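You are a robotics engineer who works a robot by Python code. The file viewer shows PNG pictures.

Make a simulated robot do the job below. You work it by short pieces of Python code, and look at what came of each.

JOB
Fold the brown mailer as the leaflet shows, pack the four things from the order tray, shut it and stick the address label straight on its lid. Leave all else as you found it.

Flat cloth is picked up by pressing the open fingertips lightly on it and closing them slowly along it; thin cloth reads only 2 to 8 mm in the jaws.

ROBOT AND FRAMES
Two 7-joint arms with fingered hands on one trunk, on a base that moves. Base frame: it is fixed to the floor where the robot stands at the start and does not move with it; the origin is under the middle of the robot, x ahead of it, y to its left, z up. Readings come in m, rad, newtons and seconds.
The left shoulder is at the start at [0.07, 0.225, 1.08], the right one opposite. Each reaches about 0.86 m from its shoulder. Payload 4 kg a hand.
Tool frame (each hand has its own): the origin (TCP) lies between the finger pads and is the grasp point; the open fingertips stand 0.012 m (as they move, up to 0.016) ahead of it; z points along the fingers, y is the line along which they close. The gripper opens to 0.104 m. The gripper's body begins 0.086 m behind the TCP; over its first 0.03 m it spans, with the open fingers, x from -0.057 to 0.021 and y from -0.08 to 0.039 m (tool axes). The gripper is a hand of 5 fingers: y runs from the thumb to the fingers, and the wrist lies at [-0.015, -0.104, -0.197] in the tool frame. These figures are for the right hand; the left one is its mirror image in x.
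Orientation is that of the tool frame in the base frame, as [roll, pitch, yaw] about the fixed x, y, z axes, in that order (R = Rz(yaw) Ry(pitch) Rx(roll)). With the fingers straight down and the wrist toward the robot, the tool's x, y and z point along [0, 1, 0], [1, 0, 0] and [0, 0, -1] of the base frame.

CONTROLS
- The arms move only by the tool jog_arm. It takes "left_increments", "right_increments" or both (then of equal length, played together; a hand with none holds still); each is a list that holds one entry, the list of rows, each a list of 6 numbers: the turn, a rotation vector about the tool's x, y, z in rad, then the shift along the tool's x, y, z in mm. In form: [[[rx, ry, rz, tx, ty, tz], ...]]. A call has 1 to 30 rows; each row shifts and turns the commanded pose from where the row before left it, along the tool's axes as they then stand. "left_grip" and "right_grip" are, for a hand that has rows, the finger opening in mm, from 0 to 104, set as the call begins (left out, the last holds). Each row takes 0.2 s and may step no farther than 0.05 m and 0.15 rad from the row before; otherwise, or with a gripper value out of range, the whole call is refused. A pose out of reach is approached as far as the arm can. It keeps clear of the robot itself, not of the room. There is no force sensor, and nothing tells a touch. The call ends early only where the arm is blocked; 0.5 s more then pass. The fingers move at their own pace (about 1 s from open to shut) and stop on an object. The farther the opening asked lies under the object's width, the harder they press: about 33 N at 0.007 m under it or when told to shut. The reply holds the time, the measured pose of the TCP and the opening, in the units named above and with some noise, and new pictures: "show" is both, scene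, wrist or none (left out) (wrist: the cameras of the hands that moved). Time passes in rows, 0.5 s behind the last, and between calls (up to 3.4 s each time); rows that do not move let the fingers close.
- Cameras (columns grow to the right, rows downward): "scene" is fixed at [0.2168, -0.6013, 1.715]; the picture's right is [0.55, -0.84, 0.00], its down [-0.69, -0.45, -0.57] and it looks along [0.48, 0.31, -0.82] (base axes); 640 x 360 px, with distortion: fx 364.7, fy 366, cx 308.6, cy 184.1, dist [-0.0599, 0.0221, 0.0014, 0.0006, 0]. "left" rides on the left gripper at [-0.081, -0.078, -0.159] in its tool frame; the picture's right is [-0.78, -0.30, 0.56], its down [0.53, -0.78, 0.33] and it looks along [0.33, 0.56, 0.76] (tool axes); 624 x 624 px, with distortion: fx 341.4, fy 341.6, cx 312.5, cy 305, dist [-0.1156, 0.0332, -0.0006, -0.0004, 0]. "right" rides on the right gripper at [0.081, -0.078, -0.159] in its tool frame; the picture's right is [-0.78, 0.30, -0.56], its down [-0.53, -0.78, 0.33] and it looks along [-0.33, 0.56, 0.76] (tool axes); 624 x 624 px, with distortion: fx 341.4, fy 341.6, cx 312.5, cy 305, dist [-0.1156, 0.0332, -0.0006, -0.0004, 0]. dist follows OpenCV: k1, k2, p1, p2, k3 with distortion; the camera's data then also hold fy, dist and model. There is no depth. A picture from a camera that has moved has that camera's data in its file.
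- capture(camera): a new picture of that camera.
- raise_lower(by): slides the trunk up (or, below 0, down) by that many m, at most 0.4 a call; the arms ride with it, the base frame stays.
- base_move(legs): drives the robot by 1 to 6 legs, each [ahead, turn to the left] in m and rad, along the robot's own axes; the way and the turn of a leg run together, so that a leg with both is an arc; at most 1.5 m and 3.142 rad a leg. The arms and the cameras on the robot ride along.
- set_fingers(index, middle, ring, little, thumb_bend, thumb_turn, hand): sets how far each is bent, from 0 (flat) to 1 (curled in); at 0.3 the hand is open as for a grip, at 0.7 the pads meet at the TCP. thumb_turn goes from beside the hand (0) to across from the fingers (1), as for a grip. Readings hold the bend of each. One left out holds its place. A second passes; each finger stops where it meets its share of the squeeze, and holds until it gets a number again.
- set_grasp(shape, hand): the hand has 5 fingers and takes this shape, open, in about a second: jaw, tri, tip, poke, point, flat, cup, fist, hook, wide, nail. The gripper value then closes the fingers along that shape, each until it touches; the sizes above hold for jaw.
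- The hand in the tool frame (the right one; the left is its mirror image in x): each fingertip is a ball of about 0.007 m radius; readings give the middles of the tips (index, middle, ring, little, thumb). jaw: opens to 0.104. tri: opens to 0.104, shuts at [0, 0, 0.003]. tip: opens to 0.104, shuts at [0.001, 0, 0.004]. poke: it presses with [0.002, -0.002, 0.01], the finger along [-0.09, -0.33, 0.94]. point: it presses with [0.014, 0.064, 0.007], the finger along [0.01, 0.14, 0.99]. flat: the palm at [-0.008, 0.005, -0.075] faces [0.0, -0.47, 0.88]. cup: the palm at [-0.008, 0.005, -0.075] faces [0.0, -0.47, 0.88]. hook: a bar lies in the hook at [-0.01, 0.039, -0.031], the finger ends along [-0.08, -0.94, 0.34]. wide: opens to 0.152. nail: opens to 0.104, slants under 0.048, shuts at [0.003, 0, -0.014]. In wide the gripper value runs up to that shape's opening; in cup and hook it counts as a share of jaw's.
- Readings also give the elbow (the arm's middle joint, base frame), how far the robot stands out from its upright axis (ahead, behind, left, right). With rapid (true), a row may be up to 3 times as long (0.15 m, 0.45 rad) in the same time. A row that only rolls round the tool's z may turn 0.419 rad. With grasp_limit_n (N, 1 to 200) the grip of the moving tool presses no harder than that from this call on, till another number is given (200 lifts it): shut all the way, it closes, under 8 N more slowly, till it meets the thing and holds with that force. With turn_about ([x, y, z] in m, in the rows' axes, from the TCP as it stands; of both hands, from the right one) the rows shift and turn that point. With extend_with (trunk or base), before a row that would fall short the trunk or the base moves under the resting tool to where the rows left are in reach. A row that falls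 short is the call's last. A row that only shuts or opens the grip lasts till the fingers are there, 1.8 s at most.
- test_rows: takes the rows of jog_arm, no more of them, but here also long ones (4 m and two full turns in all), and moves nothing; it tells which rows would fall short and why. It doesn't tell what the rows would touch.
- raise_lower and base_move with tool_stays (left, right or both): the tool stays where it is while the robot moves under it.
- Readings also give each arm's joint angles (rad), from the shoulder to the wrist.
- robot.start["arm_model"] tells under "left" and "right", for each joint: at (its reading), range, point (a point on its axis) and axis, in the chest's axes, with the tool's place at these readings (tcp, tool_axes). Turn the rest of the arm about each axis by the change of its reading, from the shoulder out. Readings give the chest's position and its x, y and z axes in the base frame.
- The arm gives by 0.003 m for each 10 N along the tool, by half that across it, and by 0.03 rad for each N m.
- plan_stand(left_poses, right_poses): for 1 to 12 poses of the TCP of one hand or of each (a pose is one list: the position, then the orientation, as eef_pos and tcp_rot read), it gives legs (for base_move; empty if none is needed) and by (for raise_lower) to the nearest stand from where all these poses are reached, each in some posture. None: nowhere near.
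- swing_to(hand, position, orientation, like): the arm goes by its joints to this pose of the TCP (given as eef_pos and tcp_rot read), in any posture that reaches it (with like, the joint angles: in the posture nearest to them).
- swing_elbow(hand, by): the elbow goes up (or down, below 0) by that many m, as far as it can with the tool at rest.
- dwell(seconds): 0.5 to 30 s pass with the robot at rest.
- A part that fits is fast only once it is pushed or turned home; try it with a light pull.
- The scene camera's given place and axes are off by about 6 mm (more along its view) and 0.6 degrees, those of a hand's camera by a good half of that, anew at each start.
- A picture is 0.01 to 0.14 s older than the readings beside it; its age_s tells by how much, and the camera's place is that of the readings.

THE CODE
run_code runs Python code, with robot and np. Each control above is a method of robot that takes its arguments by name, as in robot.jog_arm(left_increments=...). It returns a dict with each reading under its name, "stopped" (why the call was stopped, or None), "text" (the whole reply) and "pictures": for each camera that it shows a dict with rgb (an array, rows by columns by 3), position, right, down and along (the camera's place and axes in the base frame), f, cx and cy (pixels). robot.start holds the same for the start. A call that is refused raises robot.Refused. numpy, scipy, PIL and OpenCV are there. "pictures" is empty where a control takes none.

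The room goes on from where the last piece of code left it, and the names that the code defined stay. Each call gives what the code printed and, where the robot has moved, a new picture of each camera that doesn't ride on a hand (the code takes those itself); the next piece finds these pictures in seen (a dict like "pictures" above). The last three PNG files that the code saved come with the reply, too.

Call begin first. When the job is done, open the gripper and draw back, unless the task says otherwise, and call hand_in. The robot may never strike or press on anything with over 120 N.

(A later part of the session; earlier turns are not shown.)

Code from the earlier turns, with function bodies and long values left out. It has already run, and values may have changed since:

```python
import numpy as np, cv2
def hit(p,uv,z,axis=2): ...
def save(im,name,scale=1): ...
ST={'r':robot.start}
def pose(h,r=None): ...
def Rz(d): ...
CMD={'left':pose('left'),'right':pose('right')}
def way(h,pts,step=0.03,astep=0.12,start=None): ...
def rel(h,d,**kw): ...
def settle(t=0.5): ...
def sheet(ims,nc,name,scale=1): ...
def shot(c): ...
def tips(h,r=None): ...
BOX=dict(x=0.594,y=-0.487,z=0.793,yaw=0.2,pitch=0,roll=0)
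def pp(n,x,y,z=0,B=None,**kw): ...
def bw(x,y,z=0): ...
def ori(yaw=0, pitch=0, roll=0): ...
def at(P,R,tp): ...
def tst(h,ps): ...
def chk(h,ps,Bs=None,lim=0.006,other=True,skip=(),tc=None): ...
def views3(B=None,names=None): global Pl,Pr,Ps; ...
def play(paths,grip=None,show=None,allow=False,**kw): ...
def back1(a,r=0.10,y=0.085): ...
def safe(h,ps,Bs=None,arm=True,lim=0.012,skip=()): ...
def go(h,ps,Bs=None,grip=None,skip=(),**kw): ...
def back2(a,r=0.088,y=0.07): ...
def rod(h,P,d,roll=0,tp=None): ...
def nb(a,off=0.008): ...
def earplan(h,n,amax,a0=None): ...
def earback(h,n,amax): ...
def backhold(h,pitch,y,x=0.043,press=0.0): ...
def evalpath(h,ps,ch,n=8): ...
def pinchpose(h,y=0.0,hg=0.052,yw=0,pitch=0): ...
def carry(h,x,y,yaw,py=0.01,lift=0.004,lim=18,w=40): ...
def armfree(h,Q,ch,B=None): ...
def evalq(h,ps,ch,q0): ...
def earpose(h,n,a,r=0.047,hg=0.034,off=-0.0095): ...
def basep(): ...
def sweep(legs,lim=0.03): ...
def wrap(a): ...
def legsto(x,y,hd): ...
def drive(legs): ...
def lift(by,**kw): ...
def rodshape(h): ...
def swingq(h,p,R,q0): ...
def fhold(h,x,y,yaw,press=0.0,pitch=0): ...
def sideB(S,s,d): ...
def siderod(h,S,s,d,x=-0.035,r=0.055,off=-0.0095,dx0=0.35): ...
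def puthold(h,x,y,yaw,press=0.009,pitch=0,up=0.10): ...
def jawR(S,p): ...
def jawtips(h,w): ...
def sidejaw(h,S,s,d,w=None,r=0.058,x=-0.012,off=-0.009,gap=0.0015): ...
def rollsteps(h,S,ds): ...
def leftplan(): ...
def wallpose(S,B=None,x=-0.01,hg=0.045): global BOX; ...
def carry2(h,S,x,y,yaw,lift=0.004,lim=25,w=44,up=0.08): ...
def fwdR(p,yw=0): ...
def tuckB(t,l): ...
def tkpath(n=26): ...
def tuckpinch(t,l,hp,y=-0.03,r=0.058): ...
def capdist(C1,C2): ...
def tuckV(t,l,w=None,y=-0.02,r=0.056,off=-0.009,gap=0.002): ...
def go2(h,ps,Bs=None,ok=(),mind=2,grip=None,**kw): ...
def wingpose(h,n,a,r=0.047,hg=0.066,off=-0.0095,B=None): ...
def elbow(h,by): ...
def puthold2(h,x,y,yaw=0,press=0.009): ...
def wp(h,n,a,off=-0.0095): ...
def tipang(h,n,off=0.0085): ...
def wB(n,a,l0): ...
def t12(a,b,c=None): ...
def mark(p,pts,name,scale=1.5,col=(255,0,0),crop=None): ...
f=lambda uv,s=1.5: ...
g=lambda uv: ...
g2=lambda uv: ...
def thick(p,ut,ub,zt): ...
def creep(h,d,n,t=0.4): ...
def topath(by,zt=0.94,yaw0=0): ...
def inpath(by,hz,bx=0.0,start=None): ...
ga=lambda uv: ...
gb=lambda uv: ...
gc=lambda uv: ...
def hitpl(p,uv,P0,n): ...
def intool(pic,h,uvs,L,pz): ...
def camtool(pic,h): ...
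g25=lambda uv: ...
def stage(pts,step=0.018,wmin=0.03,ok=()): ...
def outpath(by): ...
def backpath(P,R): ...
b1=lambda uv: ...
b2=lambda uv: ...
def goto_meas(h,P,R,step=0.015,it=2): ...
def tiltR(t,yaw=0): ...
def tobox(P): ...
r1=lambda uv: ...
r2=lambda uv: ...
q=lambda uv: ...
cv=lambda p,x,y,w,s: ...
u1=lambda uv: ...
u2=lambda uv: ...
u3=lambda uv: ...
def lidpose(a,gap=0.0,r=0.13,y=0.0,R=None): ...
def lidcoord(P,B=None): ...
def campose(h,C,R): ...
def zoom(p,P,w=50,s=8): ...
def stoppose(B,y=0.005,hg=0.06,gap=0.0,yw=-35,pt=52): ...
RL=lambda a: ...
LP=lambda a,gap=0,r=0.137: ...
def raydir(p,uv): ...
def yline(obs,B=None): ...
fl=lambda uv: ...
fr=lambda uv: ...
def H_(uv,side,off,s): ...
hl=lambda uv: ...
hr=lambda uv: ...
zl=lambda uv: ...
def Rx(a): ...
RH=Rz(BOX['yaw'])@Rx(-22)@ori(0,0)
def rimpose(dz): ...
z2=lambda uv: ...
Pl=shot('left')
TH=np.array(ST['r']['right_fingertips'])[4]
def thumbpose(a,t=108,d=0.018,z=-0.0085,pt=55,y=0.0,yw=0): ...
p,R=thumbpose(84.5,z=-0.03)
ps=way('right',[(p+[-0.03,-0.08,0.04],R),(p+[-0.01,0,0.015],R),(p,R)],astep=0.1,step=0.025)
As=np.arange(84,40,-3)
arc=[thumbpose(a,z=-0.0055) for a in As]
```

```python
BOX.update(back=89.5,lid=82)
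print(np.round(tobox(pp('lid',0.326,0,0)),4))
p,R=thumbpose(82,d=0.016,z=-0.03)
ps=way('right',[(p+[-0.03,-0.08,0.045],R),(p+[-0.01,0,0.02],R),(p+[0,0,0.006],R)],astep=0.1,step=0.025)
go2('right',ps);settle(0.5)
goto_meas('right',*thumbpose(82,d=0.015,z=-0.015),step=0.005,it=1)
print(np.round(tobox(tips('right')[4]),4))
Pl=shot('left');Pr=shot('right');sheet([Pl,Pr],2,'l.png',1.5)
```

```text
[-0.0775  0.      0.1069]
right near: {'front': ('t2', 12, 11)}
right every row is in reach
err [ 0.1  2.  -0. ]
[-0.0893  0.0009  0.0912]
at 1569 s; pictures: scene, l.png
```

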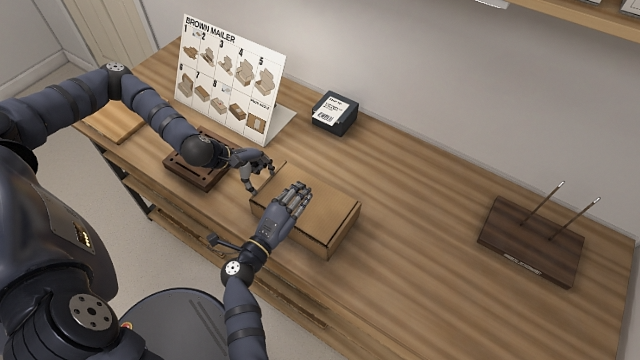

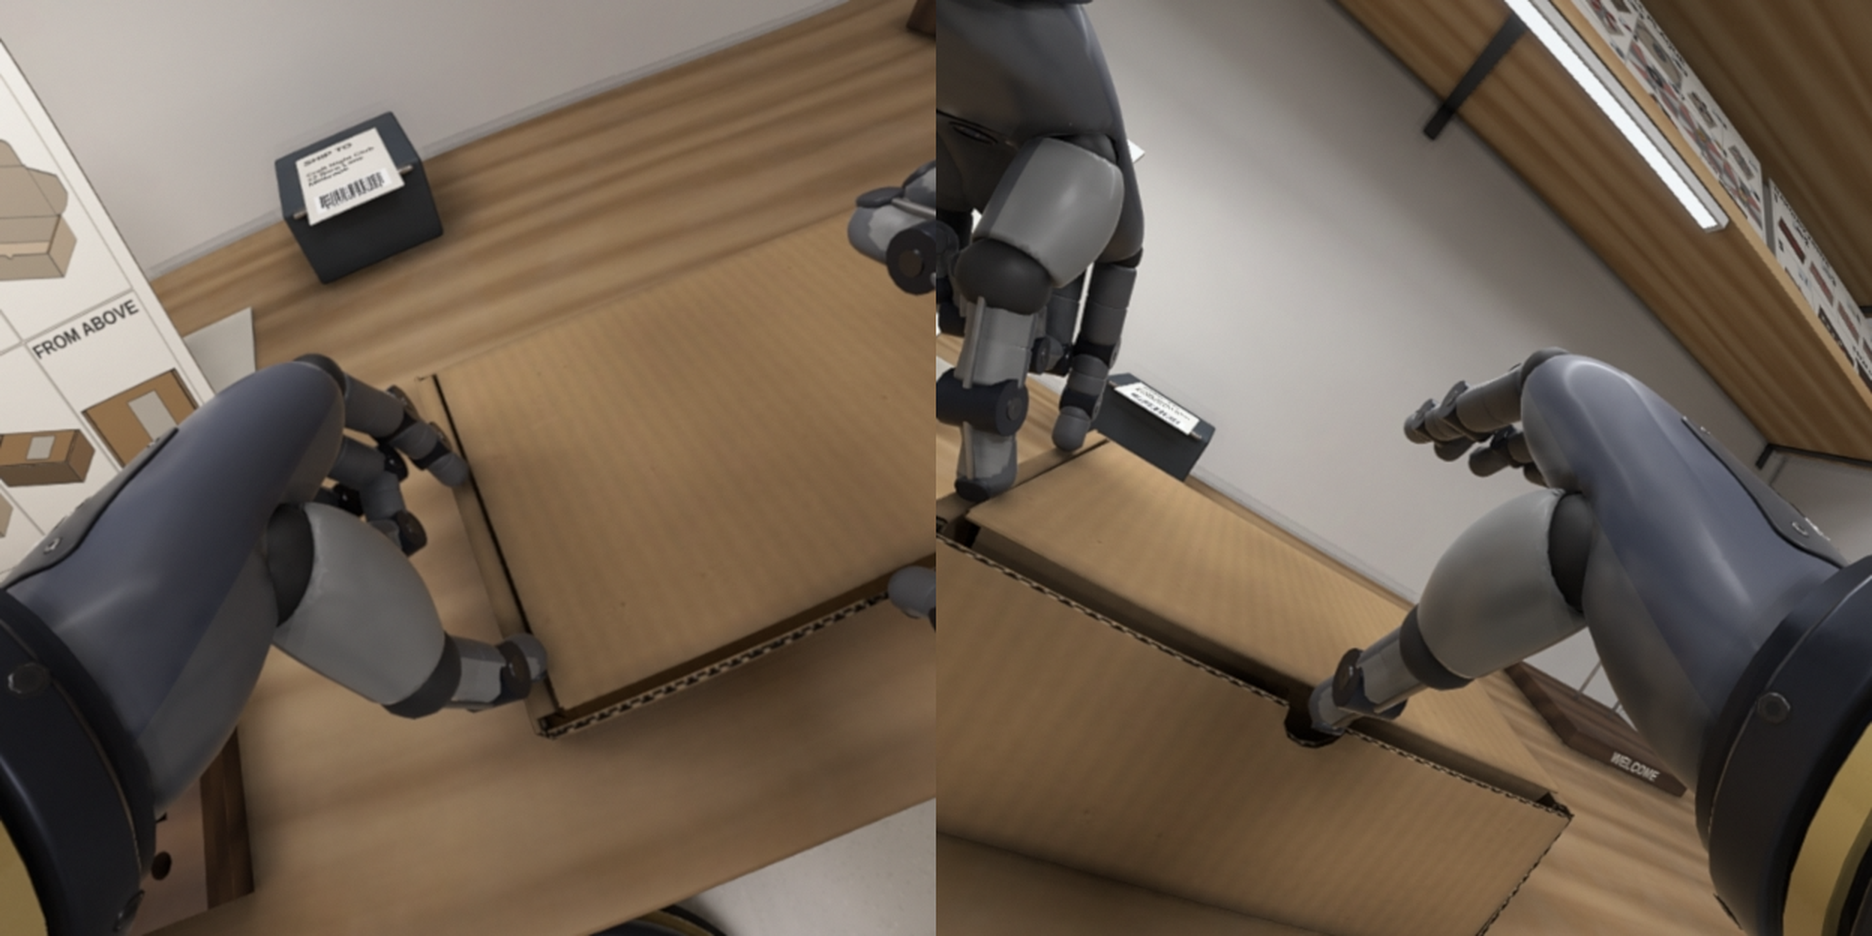

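```python
save(Pr['rgb'][300:580,0:430],'l.png',3.2);save(Pl['rgb'][340:520,330:624],'s.png',4.5)
```

```text
at 1569 s; pictures: l.png, s.png
```

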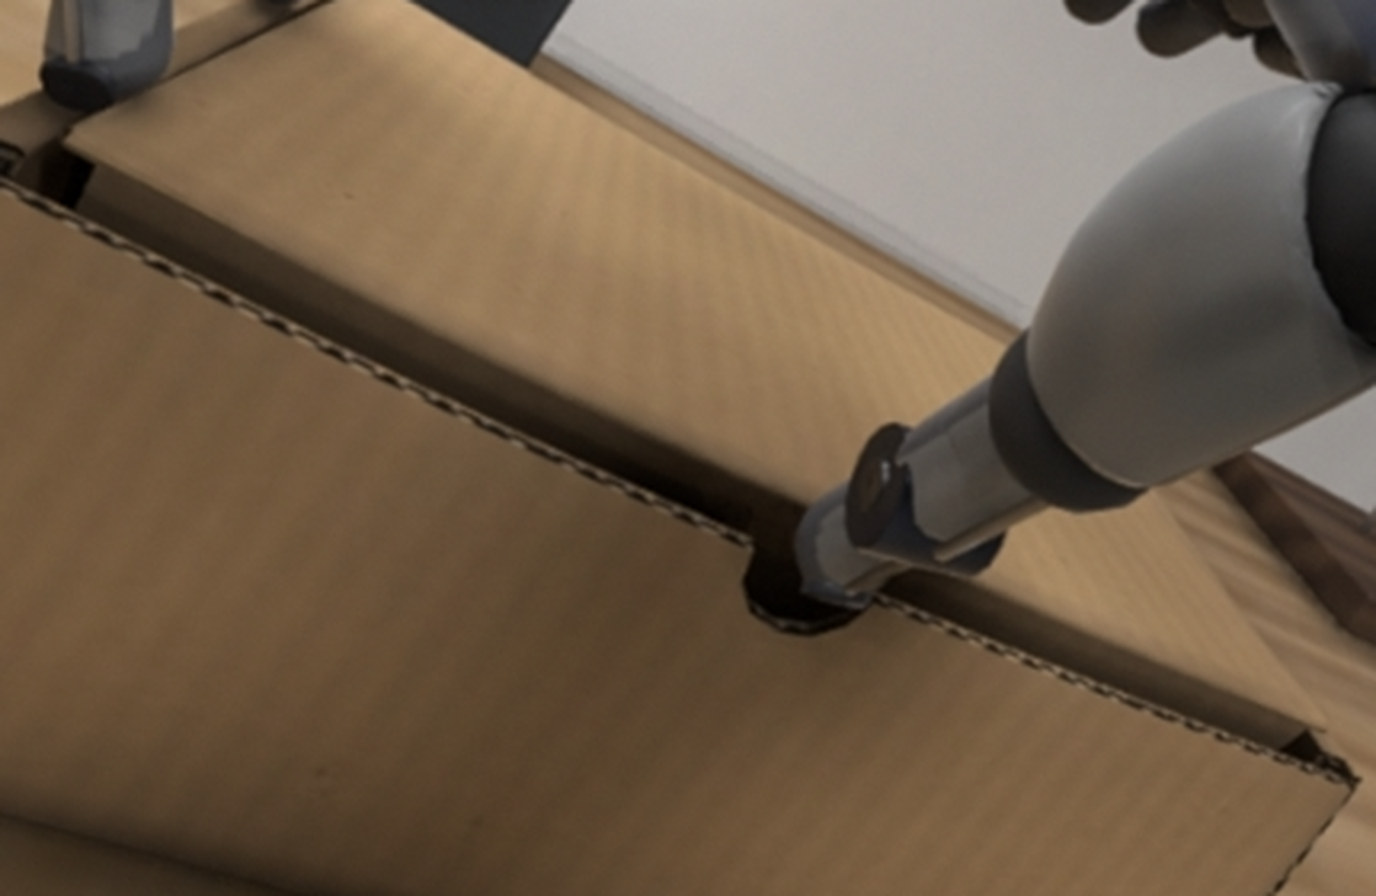

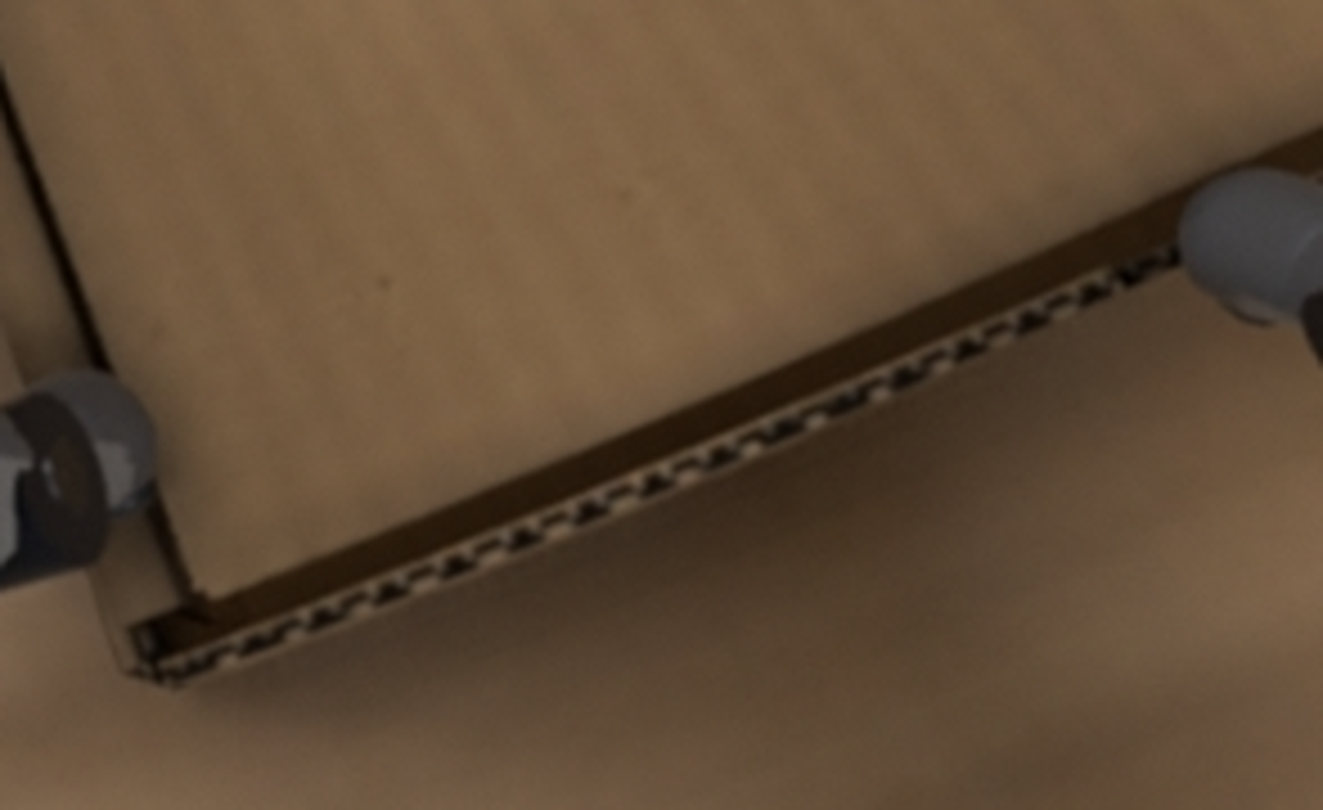

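```python
gr=lambda uv:(np.array(uv)+.5)/3.2-.5+[0,300];gl=lambda uv:(np.array(uv)+.5)/4.5-.5+[330,340]
print('crease',yline([(Pr,gr((95,160))),(Pr,gr((790,497))),(Pr,gr((1305,728))),(Pl,gl((215,600))),(Pl,gl((1180,187)))]))
print('front',yline([(Pr,gr((10,185))),(Pr,gr((740,537))),(Pr,gr((1345,778))),(Pl,gl((180,668))),(Pl,gl((1170,258)))]))
```

```text
crease (array([-0.0813,  0.0887]), array([-0.4,  0.9, -0.5, -0.1,  0.1]))
front (array([-0.0865,  0.0836]), array([-0.4, -0.2,  0.6,  0.4, -0.4]))
at 1569 s; pictures: none, as the robot has not moved
```

```python
rel('right',[-0.008,0,0.002],step=0.004)
rel('left',[0,0.001,0.008],step=0.003);rel('left',[0,0.0045,0],step=0.003);settle(0.8)
Pr0=shot('right')
creep('left',[0,0,-0.003],2);creep('left',[0,0,-0.002],1)
print([np.round(tobox(t),4) for t in tips('left')[[0,4]]])
Pl=shot('left');Pr=shot('right');sheet([Pr0['rgb'][200:560,0:400],Pr['rgb'][200:560,0:400]],2,'l.png',2.3);save(Pl['rgb'][230:520,220:510],'s.png',3)
```

```text
cmd [ 0.6273 -0.1792  0.8891] err [-0.9 -0.9 -0.8] tipz [0.8851 0.9283 0.9297 0.9316 0.8855]
   cmd [ 0.6273 -0.1792  0.8861] err [-1.9 -0.3  1.9] tipz [0.8846 0.9279 0.9294 0.9312 0.8854]
left at [ 0.6258 -0.1795  0.8875] err mm [-1.5 -0.3  3.4] deg [-0.2 -0.3  0.1] w 0.0643
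   cmd [ 0.6273 -0.1792  0.8841] err [-1.5 -0.3  3.6] tipz [0.8839 0.9276 0.929  0.9307 0.8854]
[array([0.0196, 0.1323, 0.0909]), array([-0.0614,  0.1309,  0.0924])]
at 1576 s; pictures: scene, l.png, s.png
```

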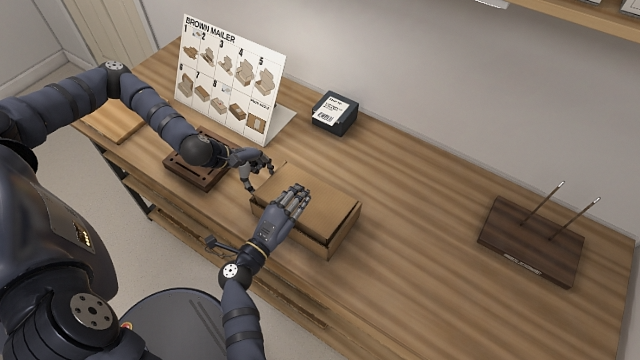

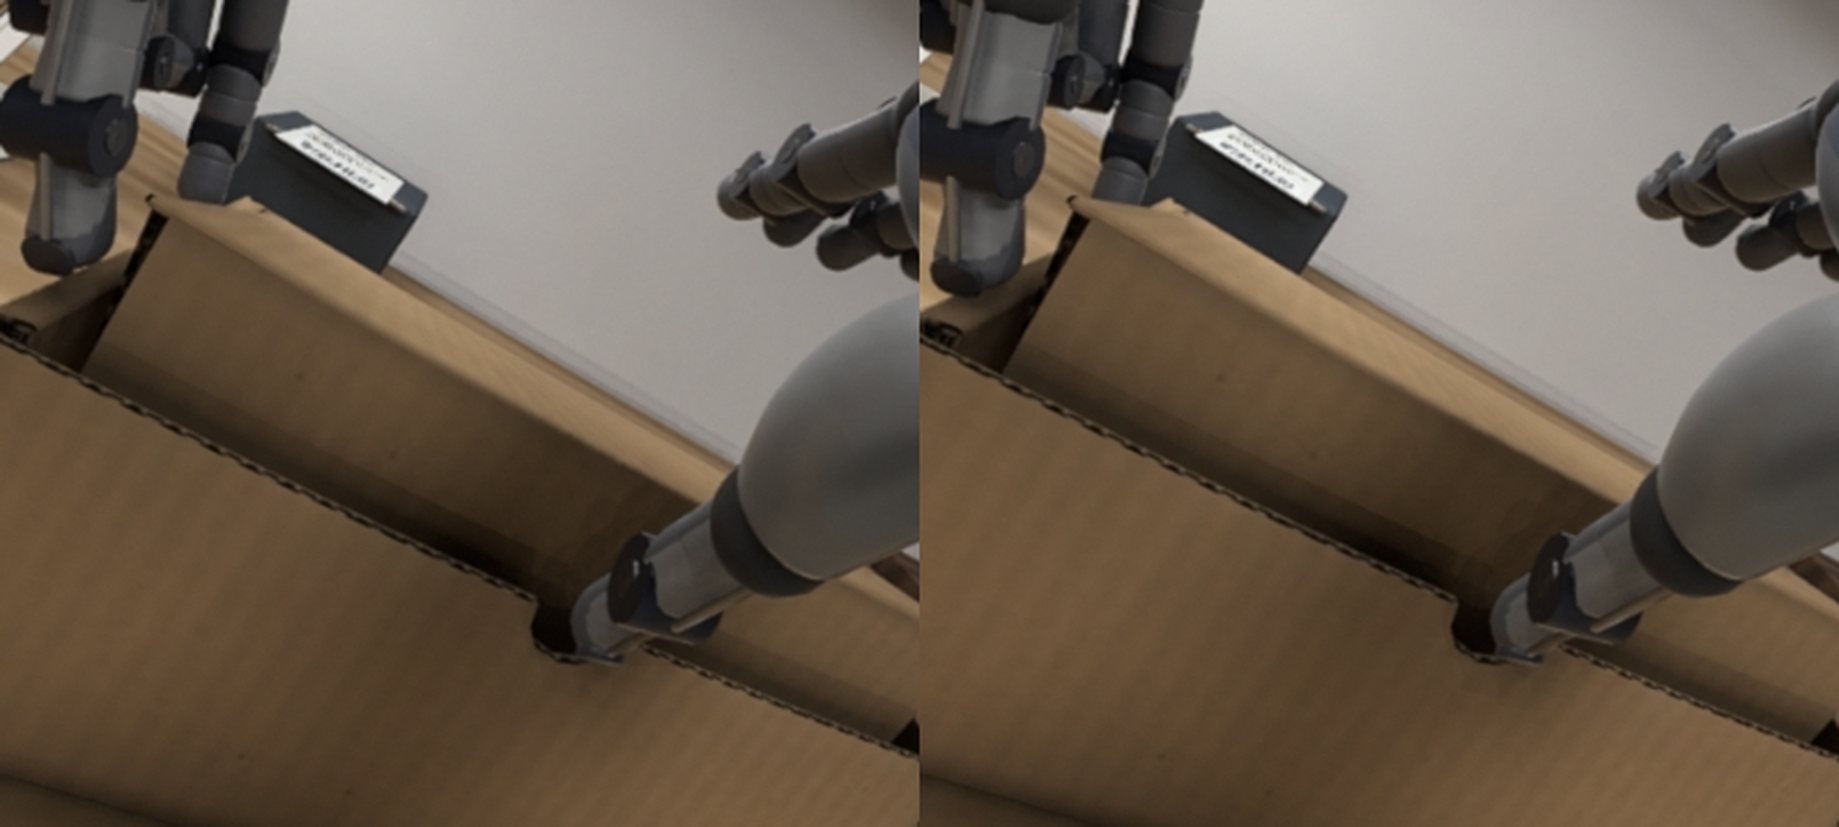

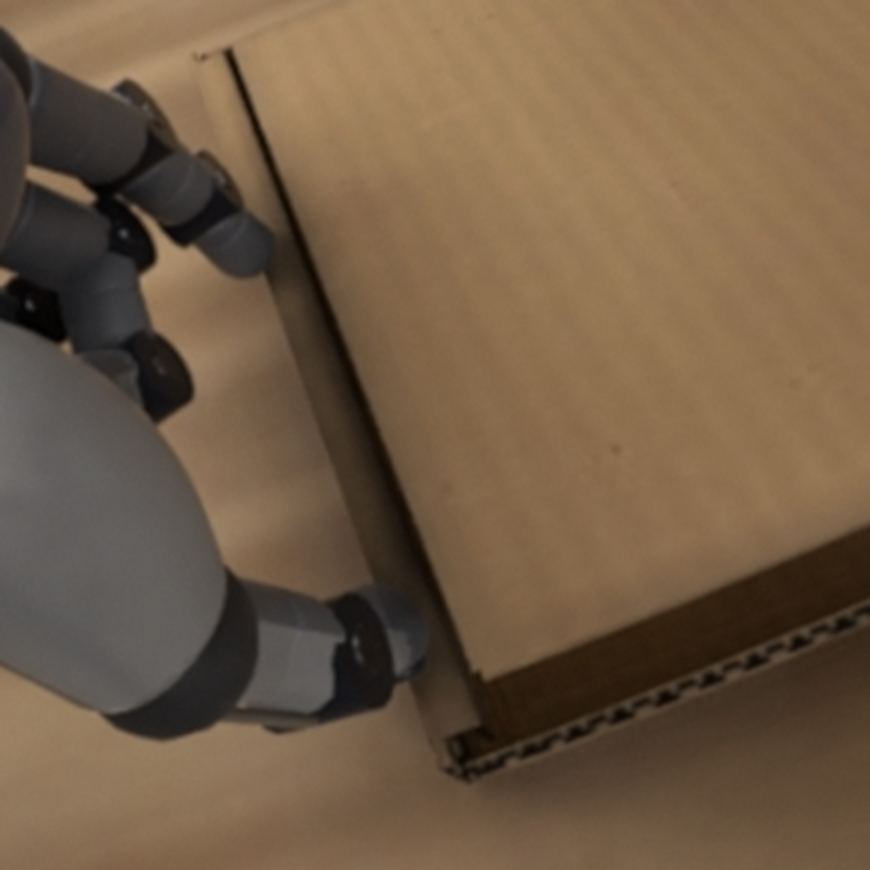

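```python
gr=lambda uv:(np.array(uv)-[920,0]+.5)/2.3-.5+[0,200];gl=lambda uv:(np.array(uv)+.5)/3-.5+[220,230]
s,e=yline([(Pr,gr((1085,215))),(Pr,gr((1620,497))),(Pl,gl((490,680))),(Pl,gl((868,523)))]);print(s,e)
a0=90.5-np.degrees(np.arcsin((s[1]-0.083)/0.163));print(a0);BOX['lid']=a0
print(np.round(tobox(pp('lid',0.326,0,0)),4))
play({'right':way('right',[thumbpose(a0,d=0.021,z=-0.012),thumbpose(a0,d=0.021,z=-0.0045)],step=0.003)});settle(0.5)
print(np.round(tobox(tips('right')[4]),4),np.round((pose('right')[0]-CMD['right'][0])*1000,1))
play({'right':[thumbpose(a,d=0.021,z=-0.0045) for a in np.arange(a0-1.5,65,-1.5)]});settle(0.6)
print(np.round(tobox(tips('right')[4]),4),np.round((pose('right')[0]-CMD['right'][0])*1000,1))
BOX['lid']=66;views3(BOX,None)
```

```text
[-0.0799  0.1157] [-1.7  1.7 -0.1  0.1]
78.93814485851132
[-0.076   0.      0.1154]
[-0.0784 -0.0036  0.0952] [-0.1 -2.6  0.1]
[-0.07    0.      0.1332] [-0.8  0.6 -0.5]
at 1582 s; pictures: scene, hands.png, scn.png
```

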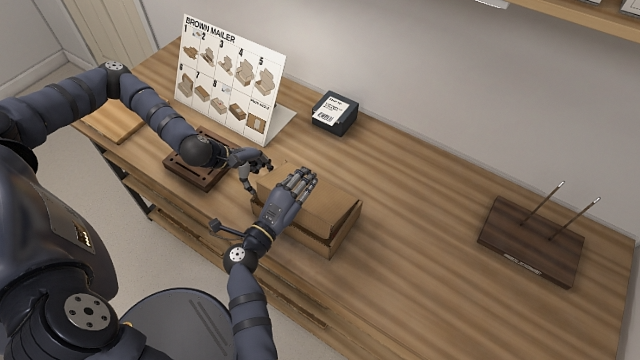

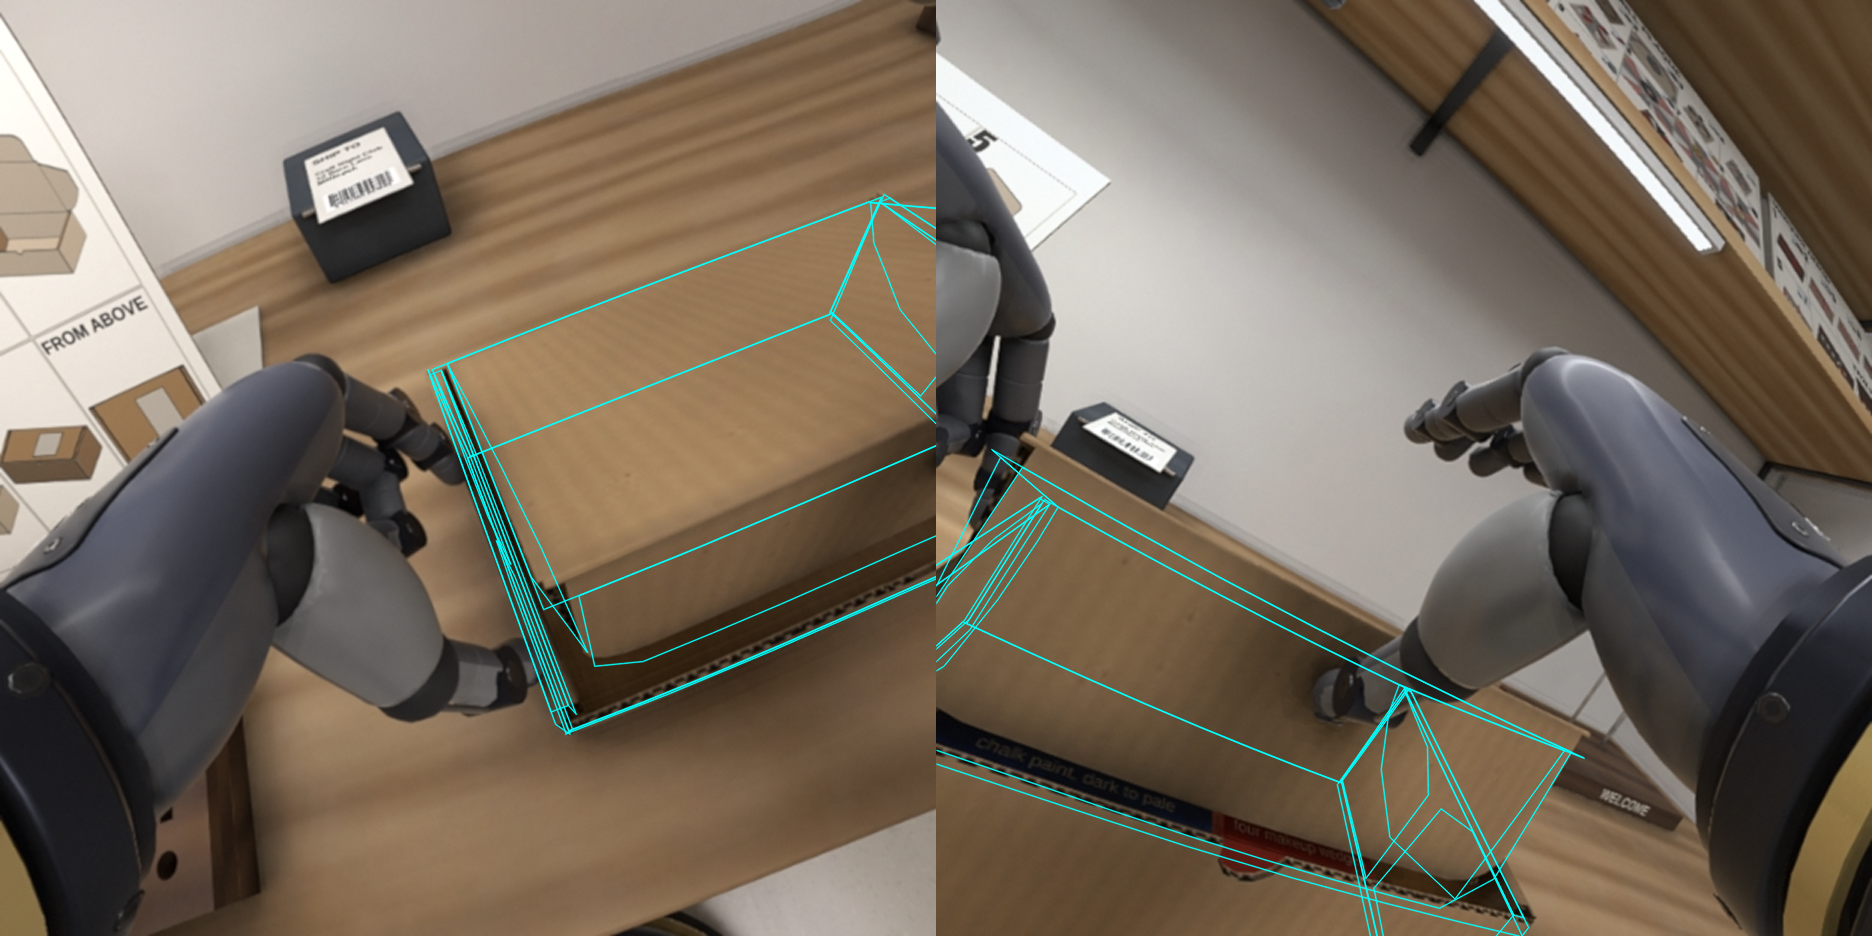

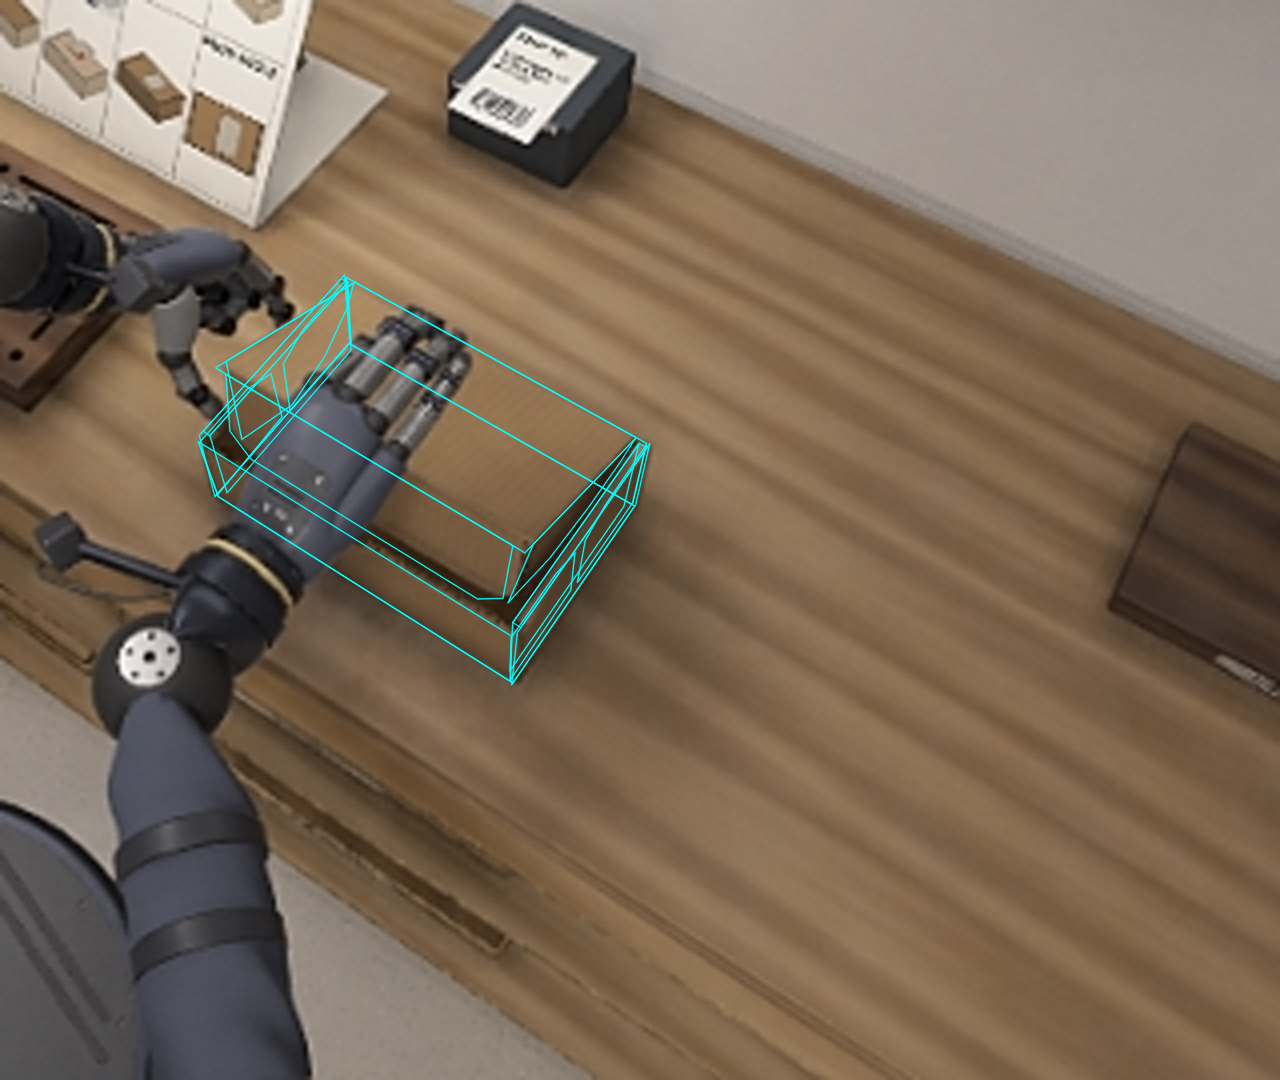

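```python
play({'right':[thumbpose(a,d=0.022,z=-0.0065,pt=np.interp(a,[30,64],[70,55])) for a in np.arange(64,31,-2)]});settle(0.6)
print(np.round(tobox(tips('right')[4]),4),np.round((pose('right')[0]-CMD['right'][0])*1000,1),np.round((pose('left')[0]-CMD['left'][0])*1000,1))
BOX['lid']=30;views3(BOX,None)
```

```text
[-0.022  -0.0008  0.2086] [ 0.5 -1.1  0.8] [-0.7 -0.6  1.7]
at 1587 s; pictures: scene, hands.png, scn.png
```

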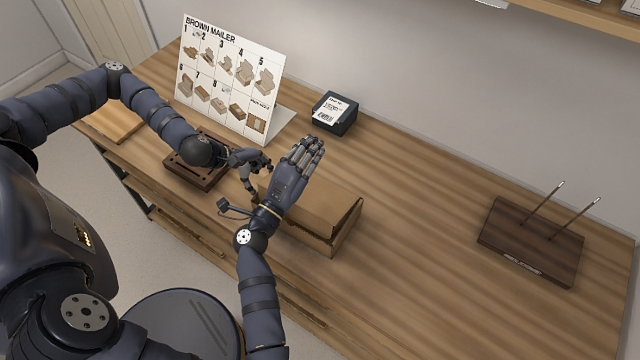

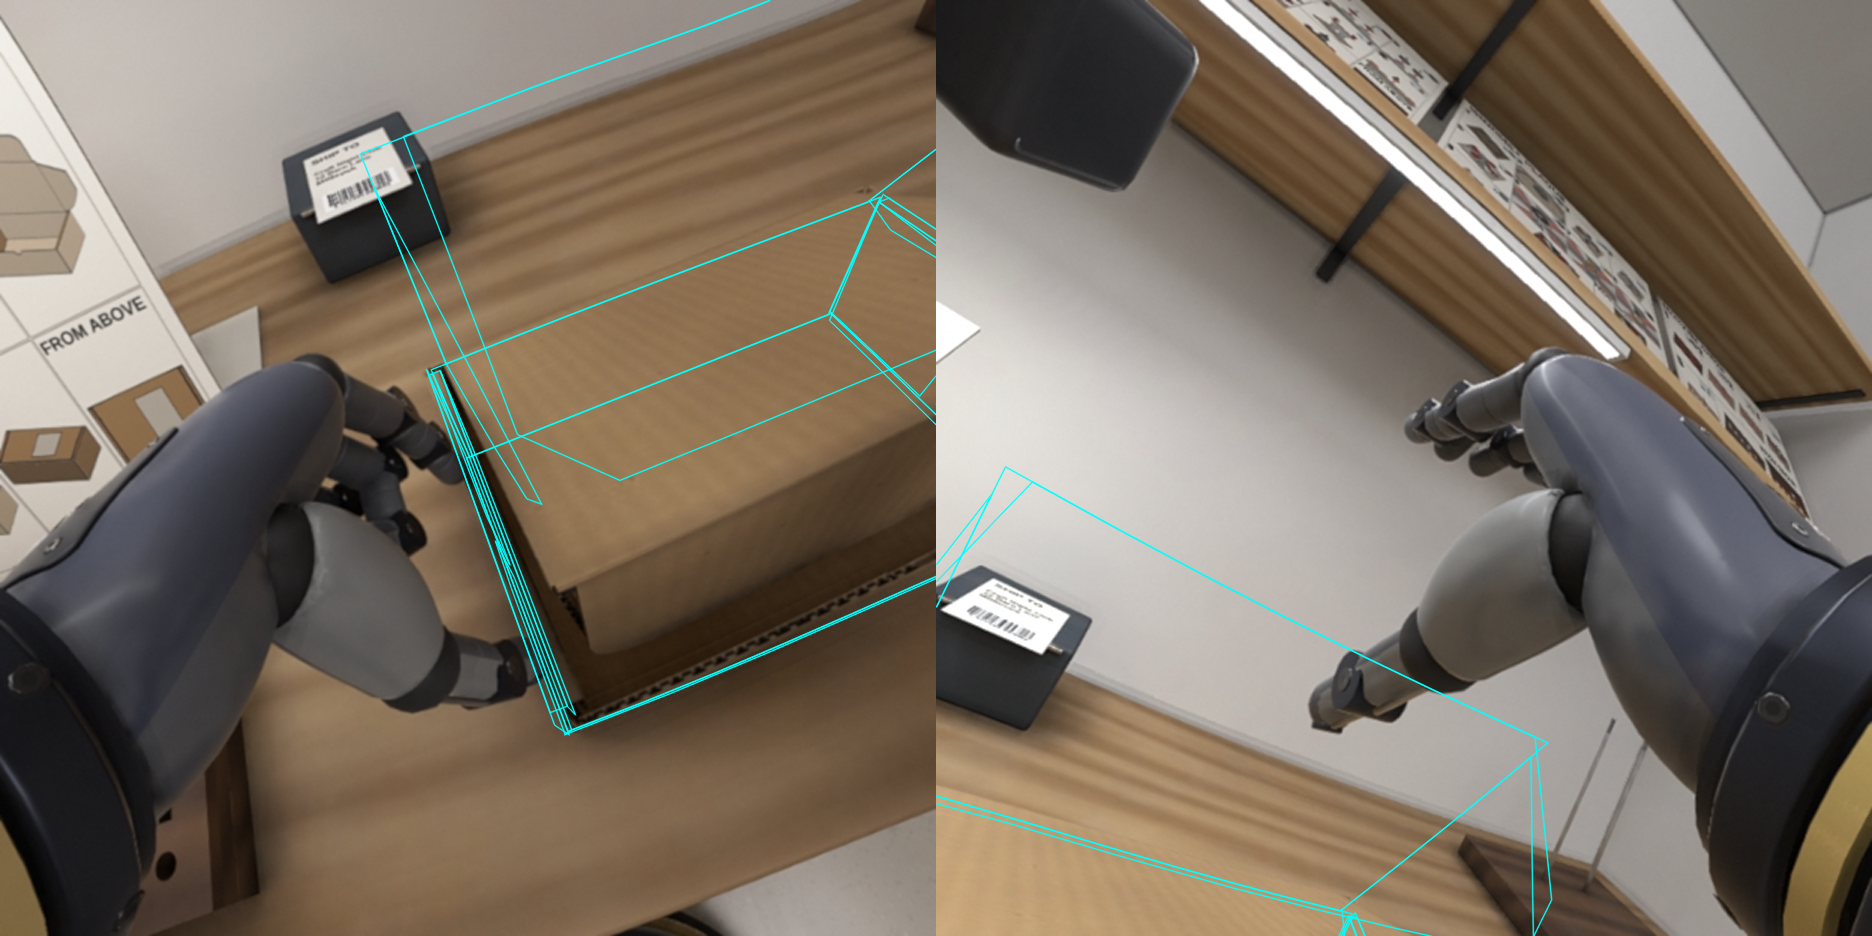

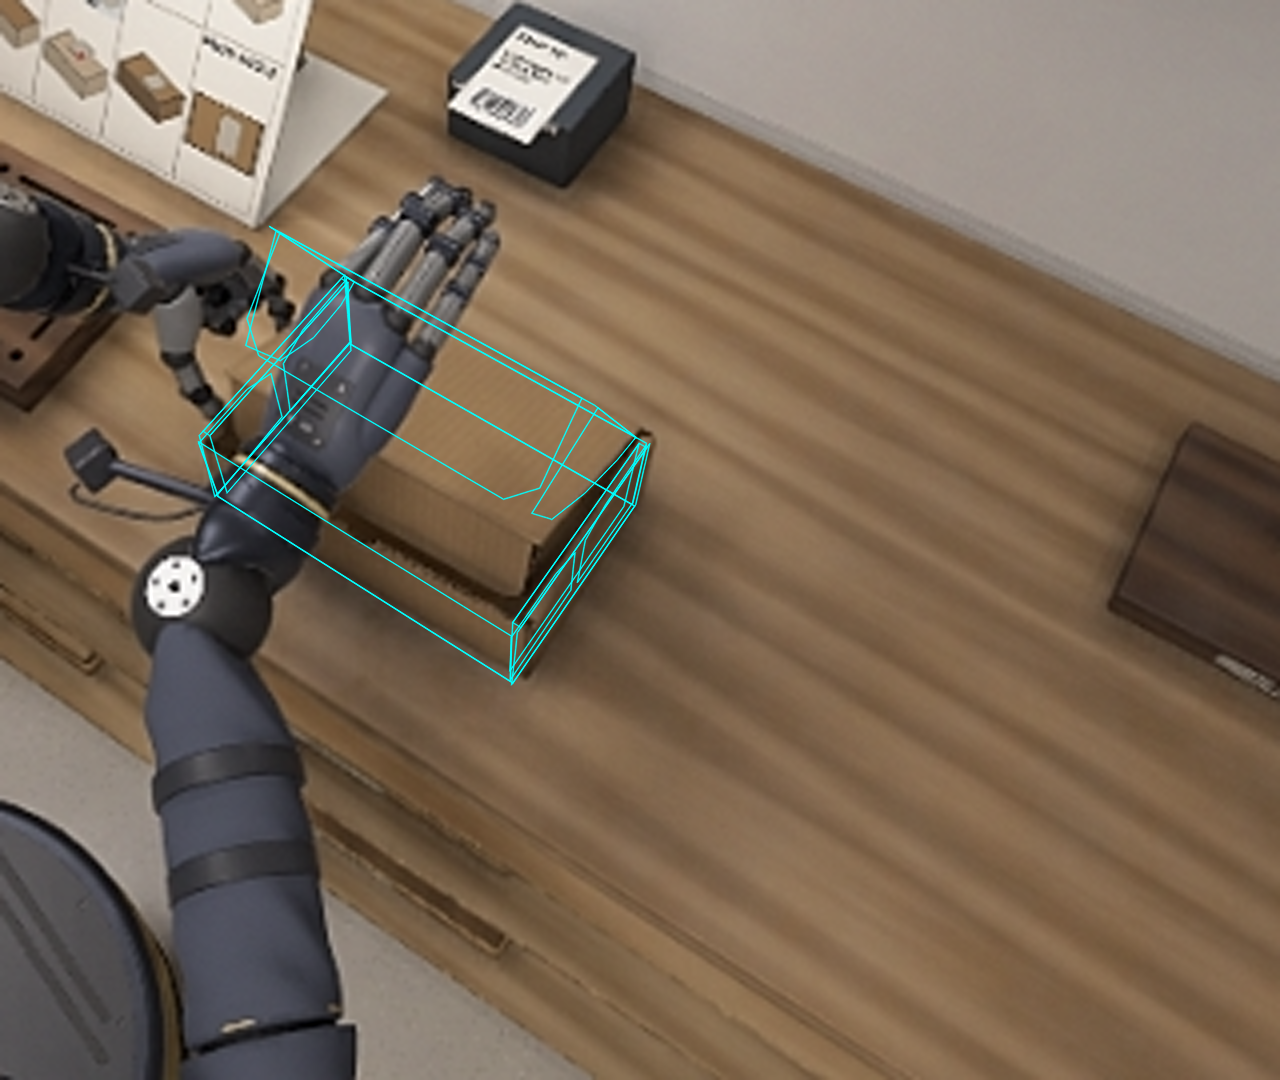

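```python
rel('left',[0,0.002,0.012],step=0.003)
BOX['lid']=64
p,R=thumbpose(64,d=0.03,z=-0.06)
go2('right',way('right',[(p+[-0.02,0,0.03],R),(p+[-0.01,-0.01,0.015],R)],astep=0.1,step=0.02));settle(0.6)
BOX.update(yaw=1,x=0.649,y=-0.3145);views3(BOX,None)
```

```text
right near: {}
right every row is in reach
at 1591 s; pictures: scene, hands.png, scn.png
```

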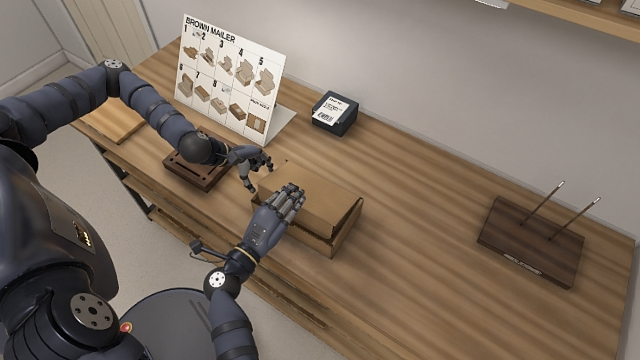

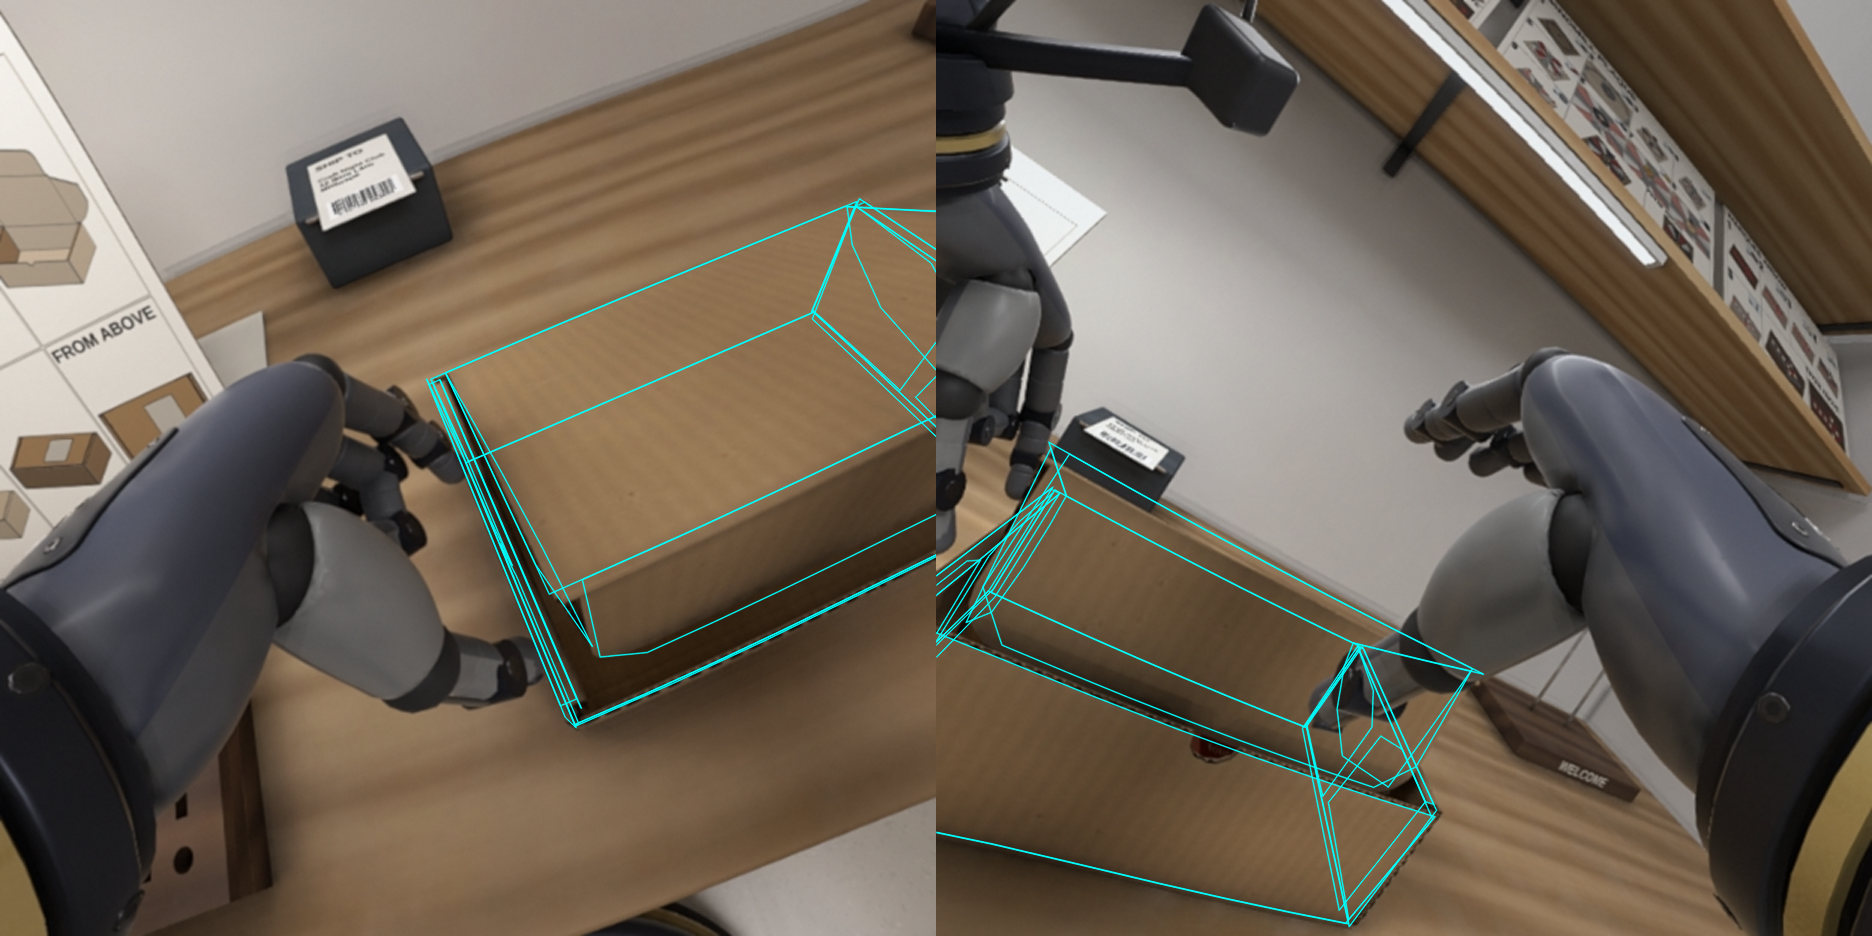

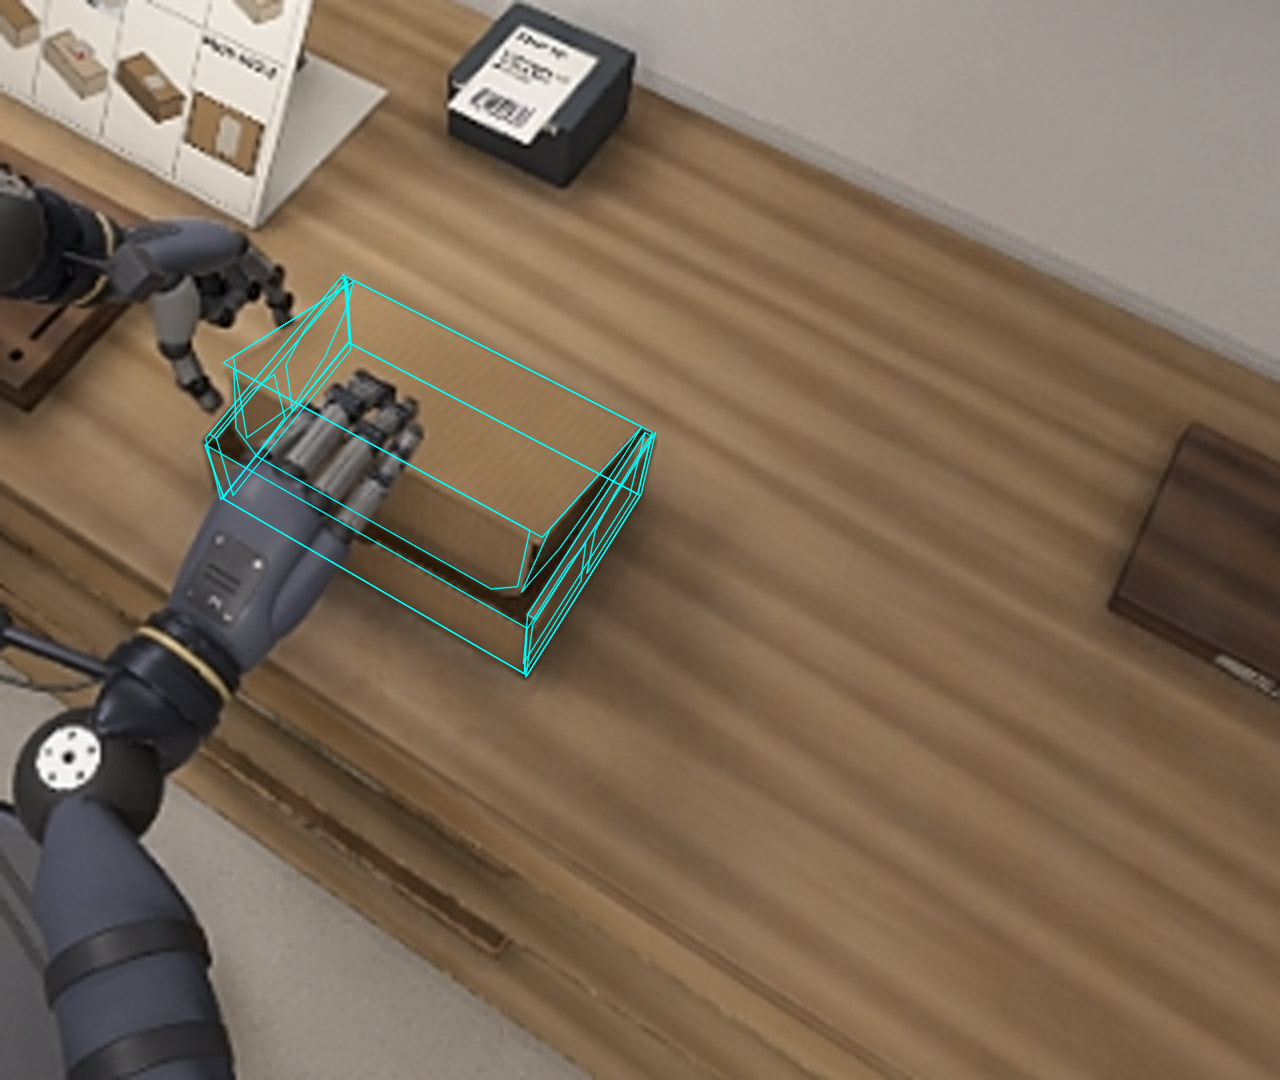

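```python
BOX.update(x=0.648,y=-0.315,yaw=0.7,lid=66,tuck=110)
zl=lambda uv:(np.array(uv)+.5)/1.5-.5
save(Pl['rgb'][230:520,220:510],'s.png',3.5)
RH=Rz(BOX['yaw'])@Rx(-25)@ori(0,0)
goto_meas('left',*at(bw(-0.022,0.1265,0.0975),RH,np.array([0.0007,0,0.0038])),step=0.005,it=1)
creep('left',[0,0,-0.004],1);creep('left',[0,0,-0.003],2)
print([np.round(tobox(t),4) for t in tips('left')[[0,4]]])
Pl=shot('left');save(Pl['rgb'][230:520,220:510],'l.png',3.5)
```

```text
left at [ 0.6216 -0.1894  0.8938] err mm [-2.8 -1.6 -0.4] deg [ 0.1  0.2 -0. ] w 0.0696
err [2.7 1.4 0.5]
   cmd [ 0.6271 -0.1864  0.8908] err [-1.3 -0.3 -0.2] tipz [0.8865 0.9292 0.9298 0.9309 0.8886]
   cmd [ 0.6271 -0.1864  0.8878] err [-1.1  0.5  0.9] tipz [0.8845 0.9273 0.9278 0.9289 0.886 ]
   cmd [ 0.6271 -0.1864  0.8848] err [-1.6  1.4  2.5] tipz [0.8846 0.9258 0.9263 0.9274 0.8857]
[array([0.0179, 0.1289, 0.0916]), array([-0.0617,  0.1282,  0.0927])]
at 1597 s; pictures: scene, s.png, l.png
```

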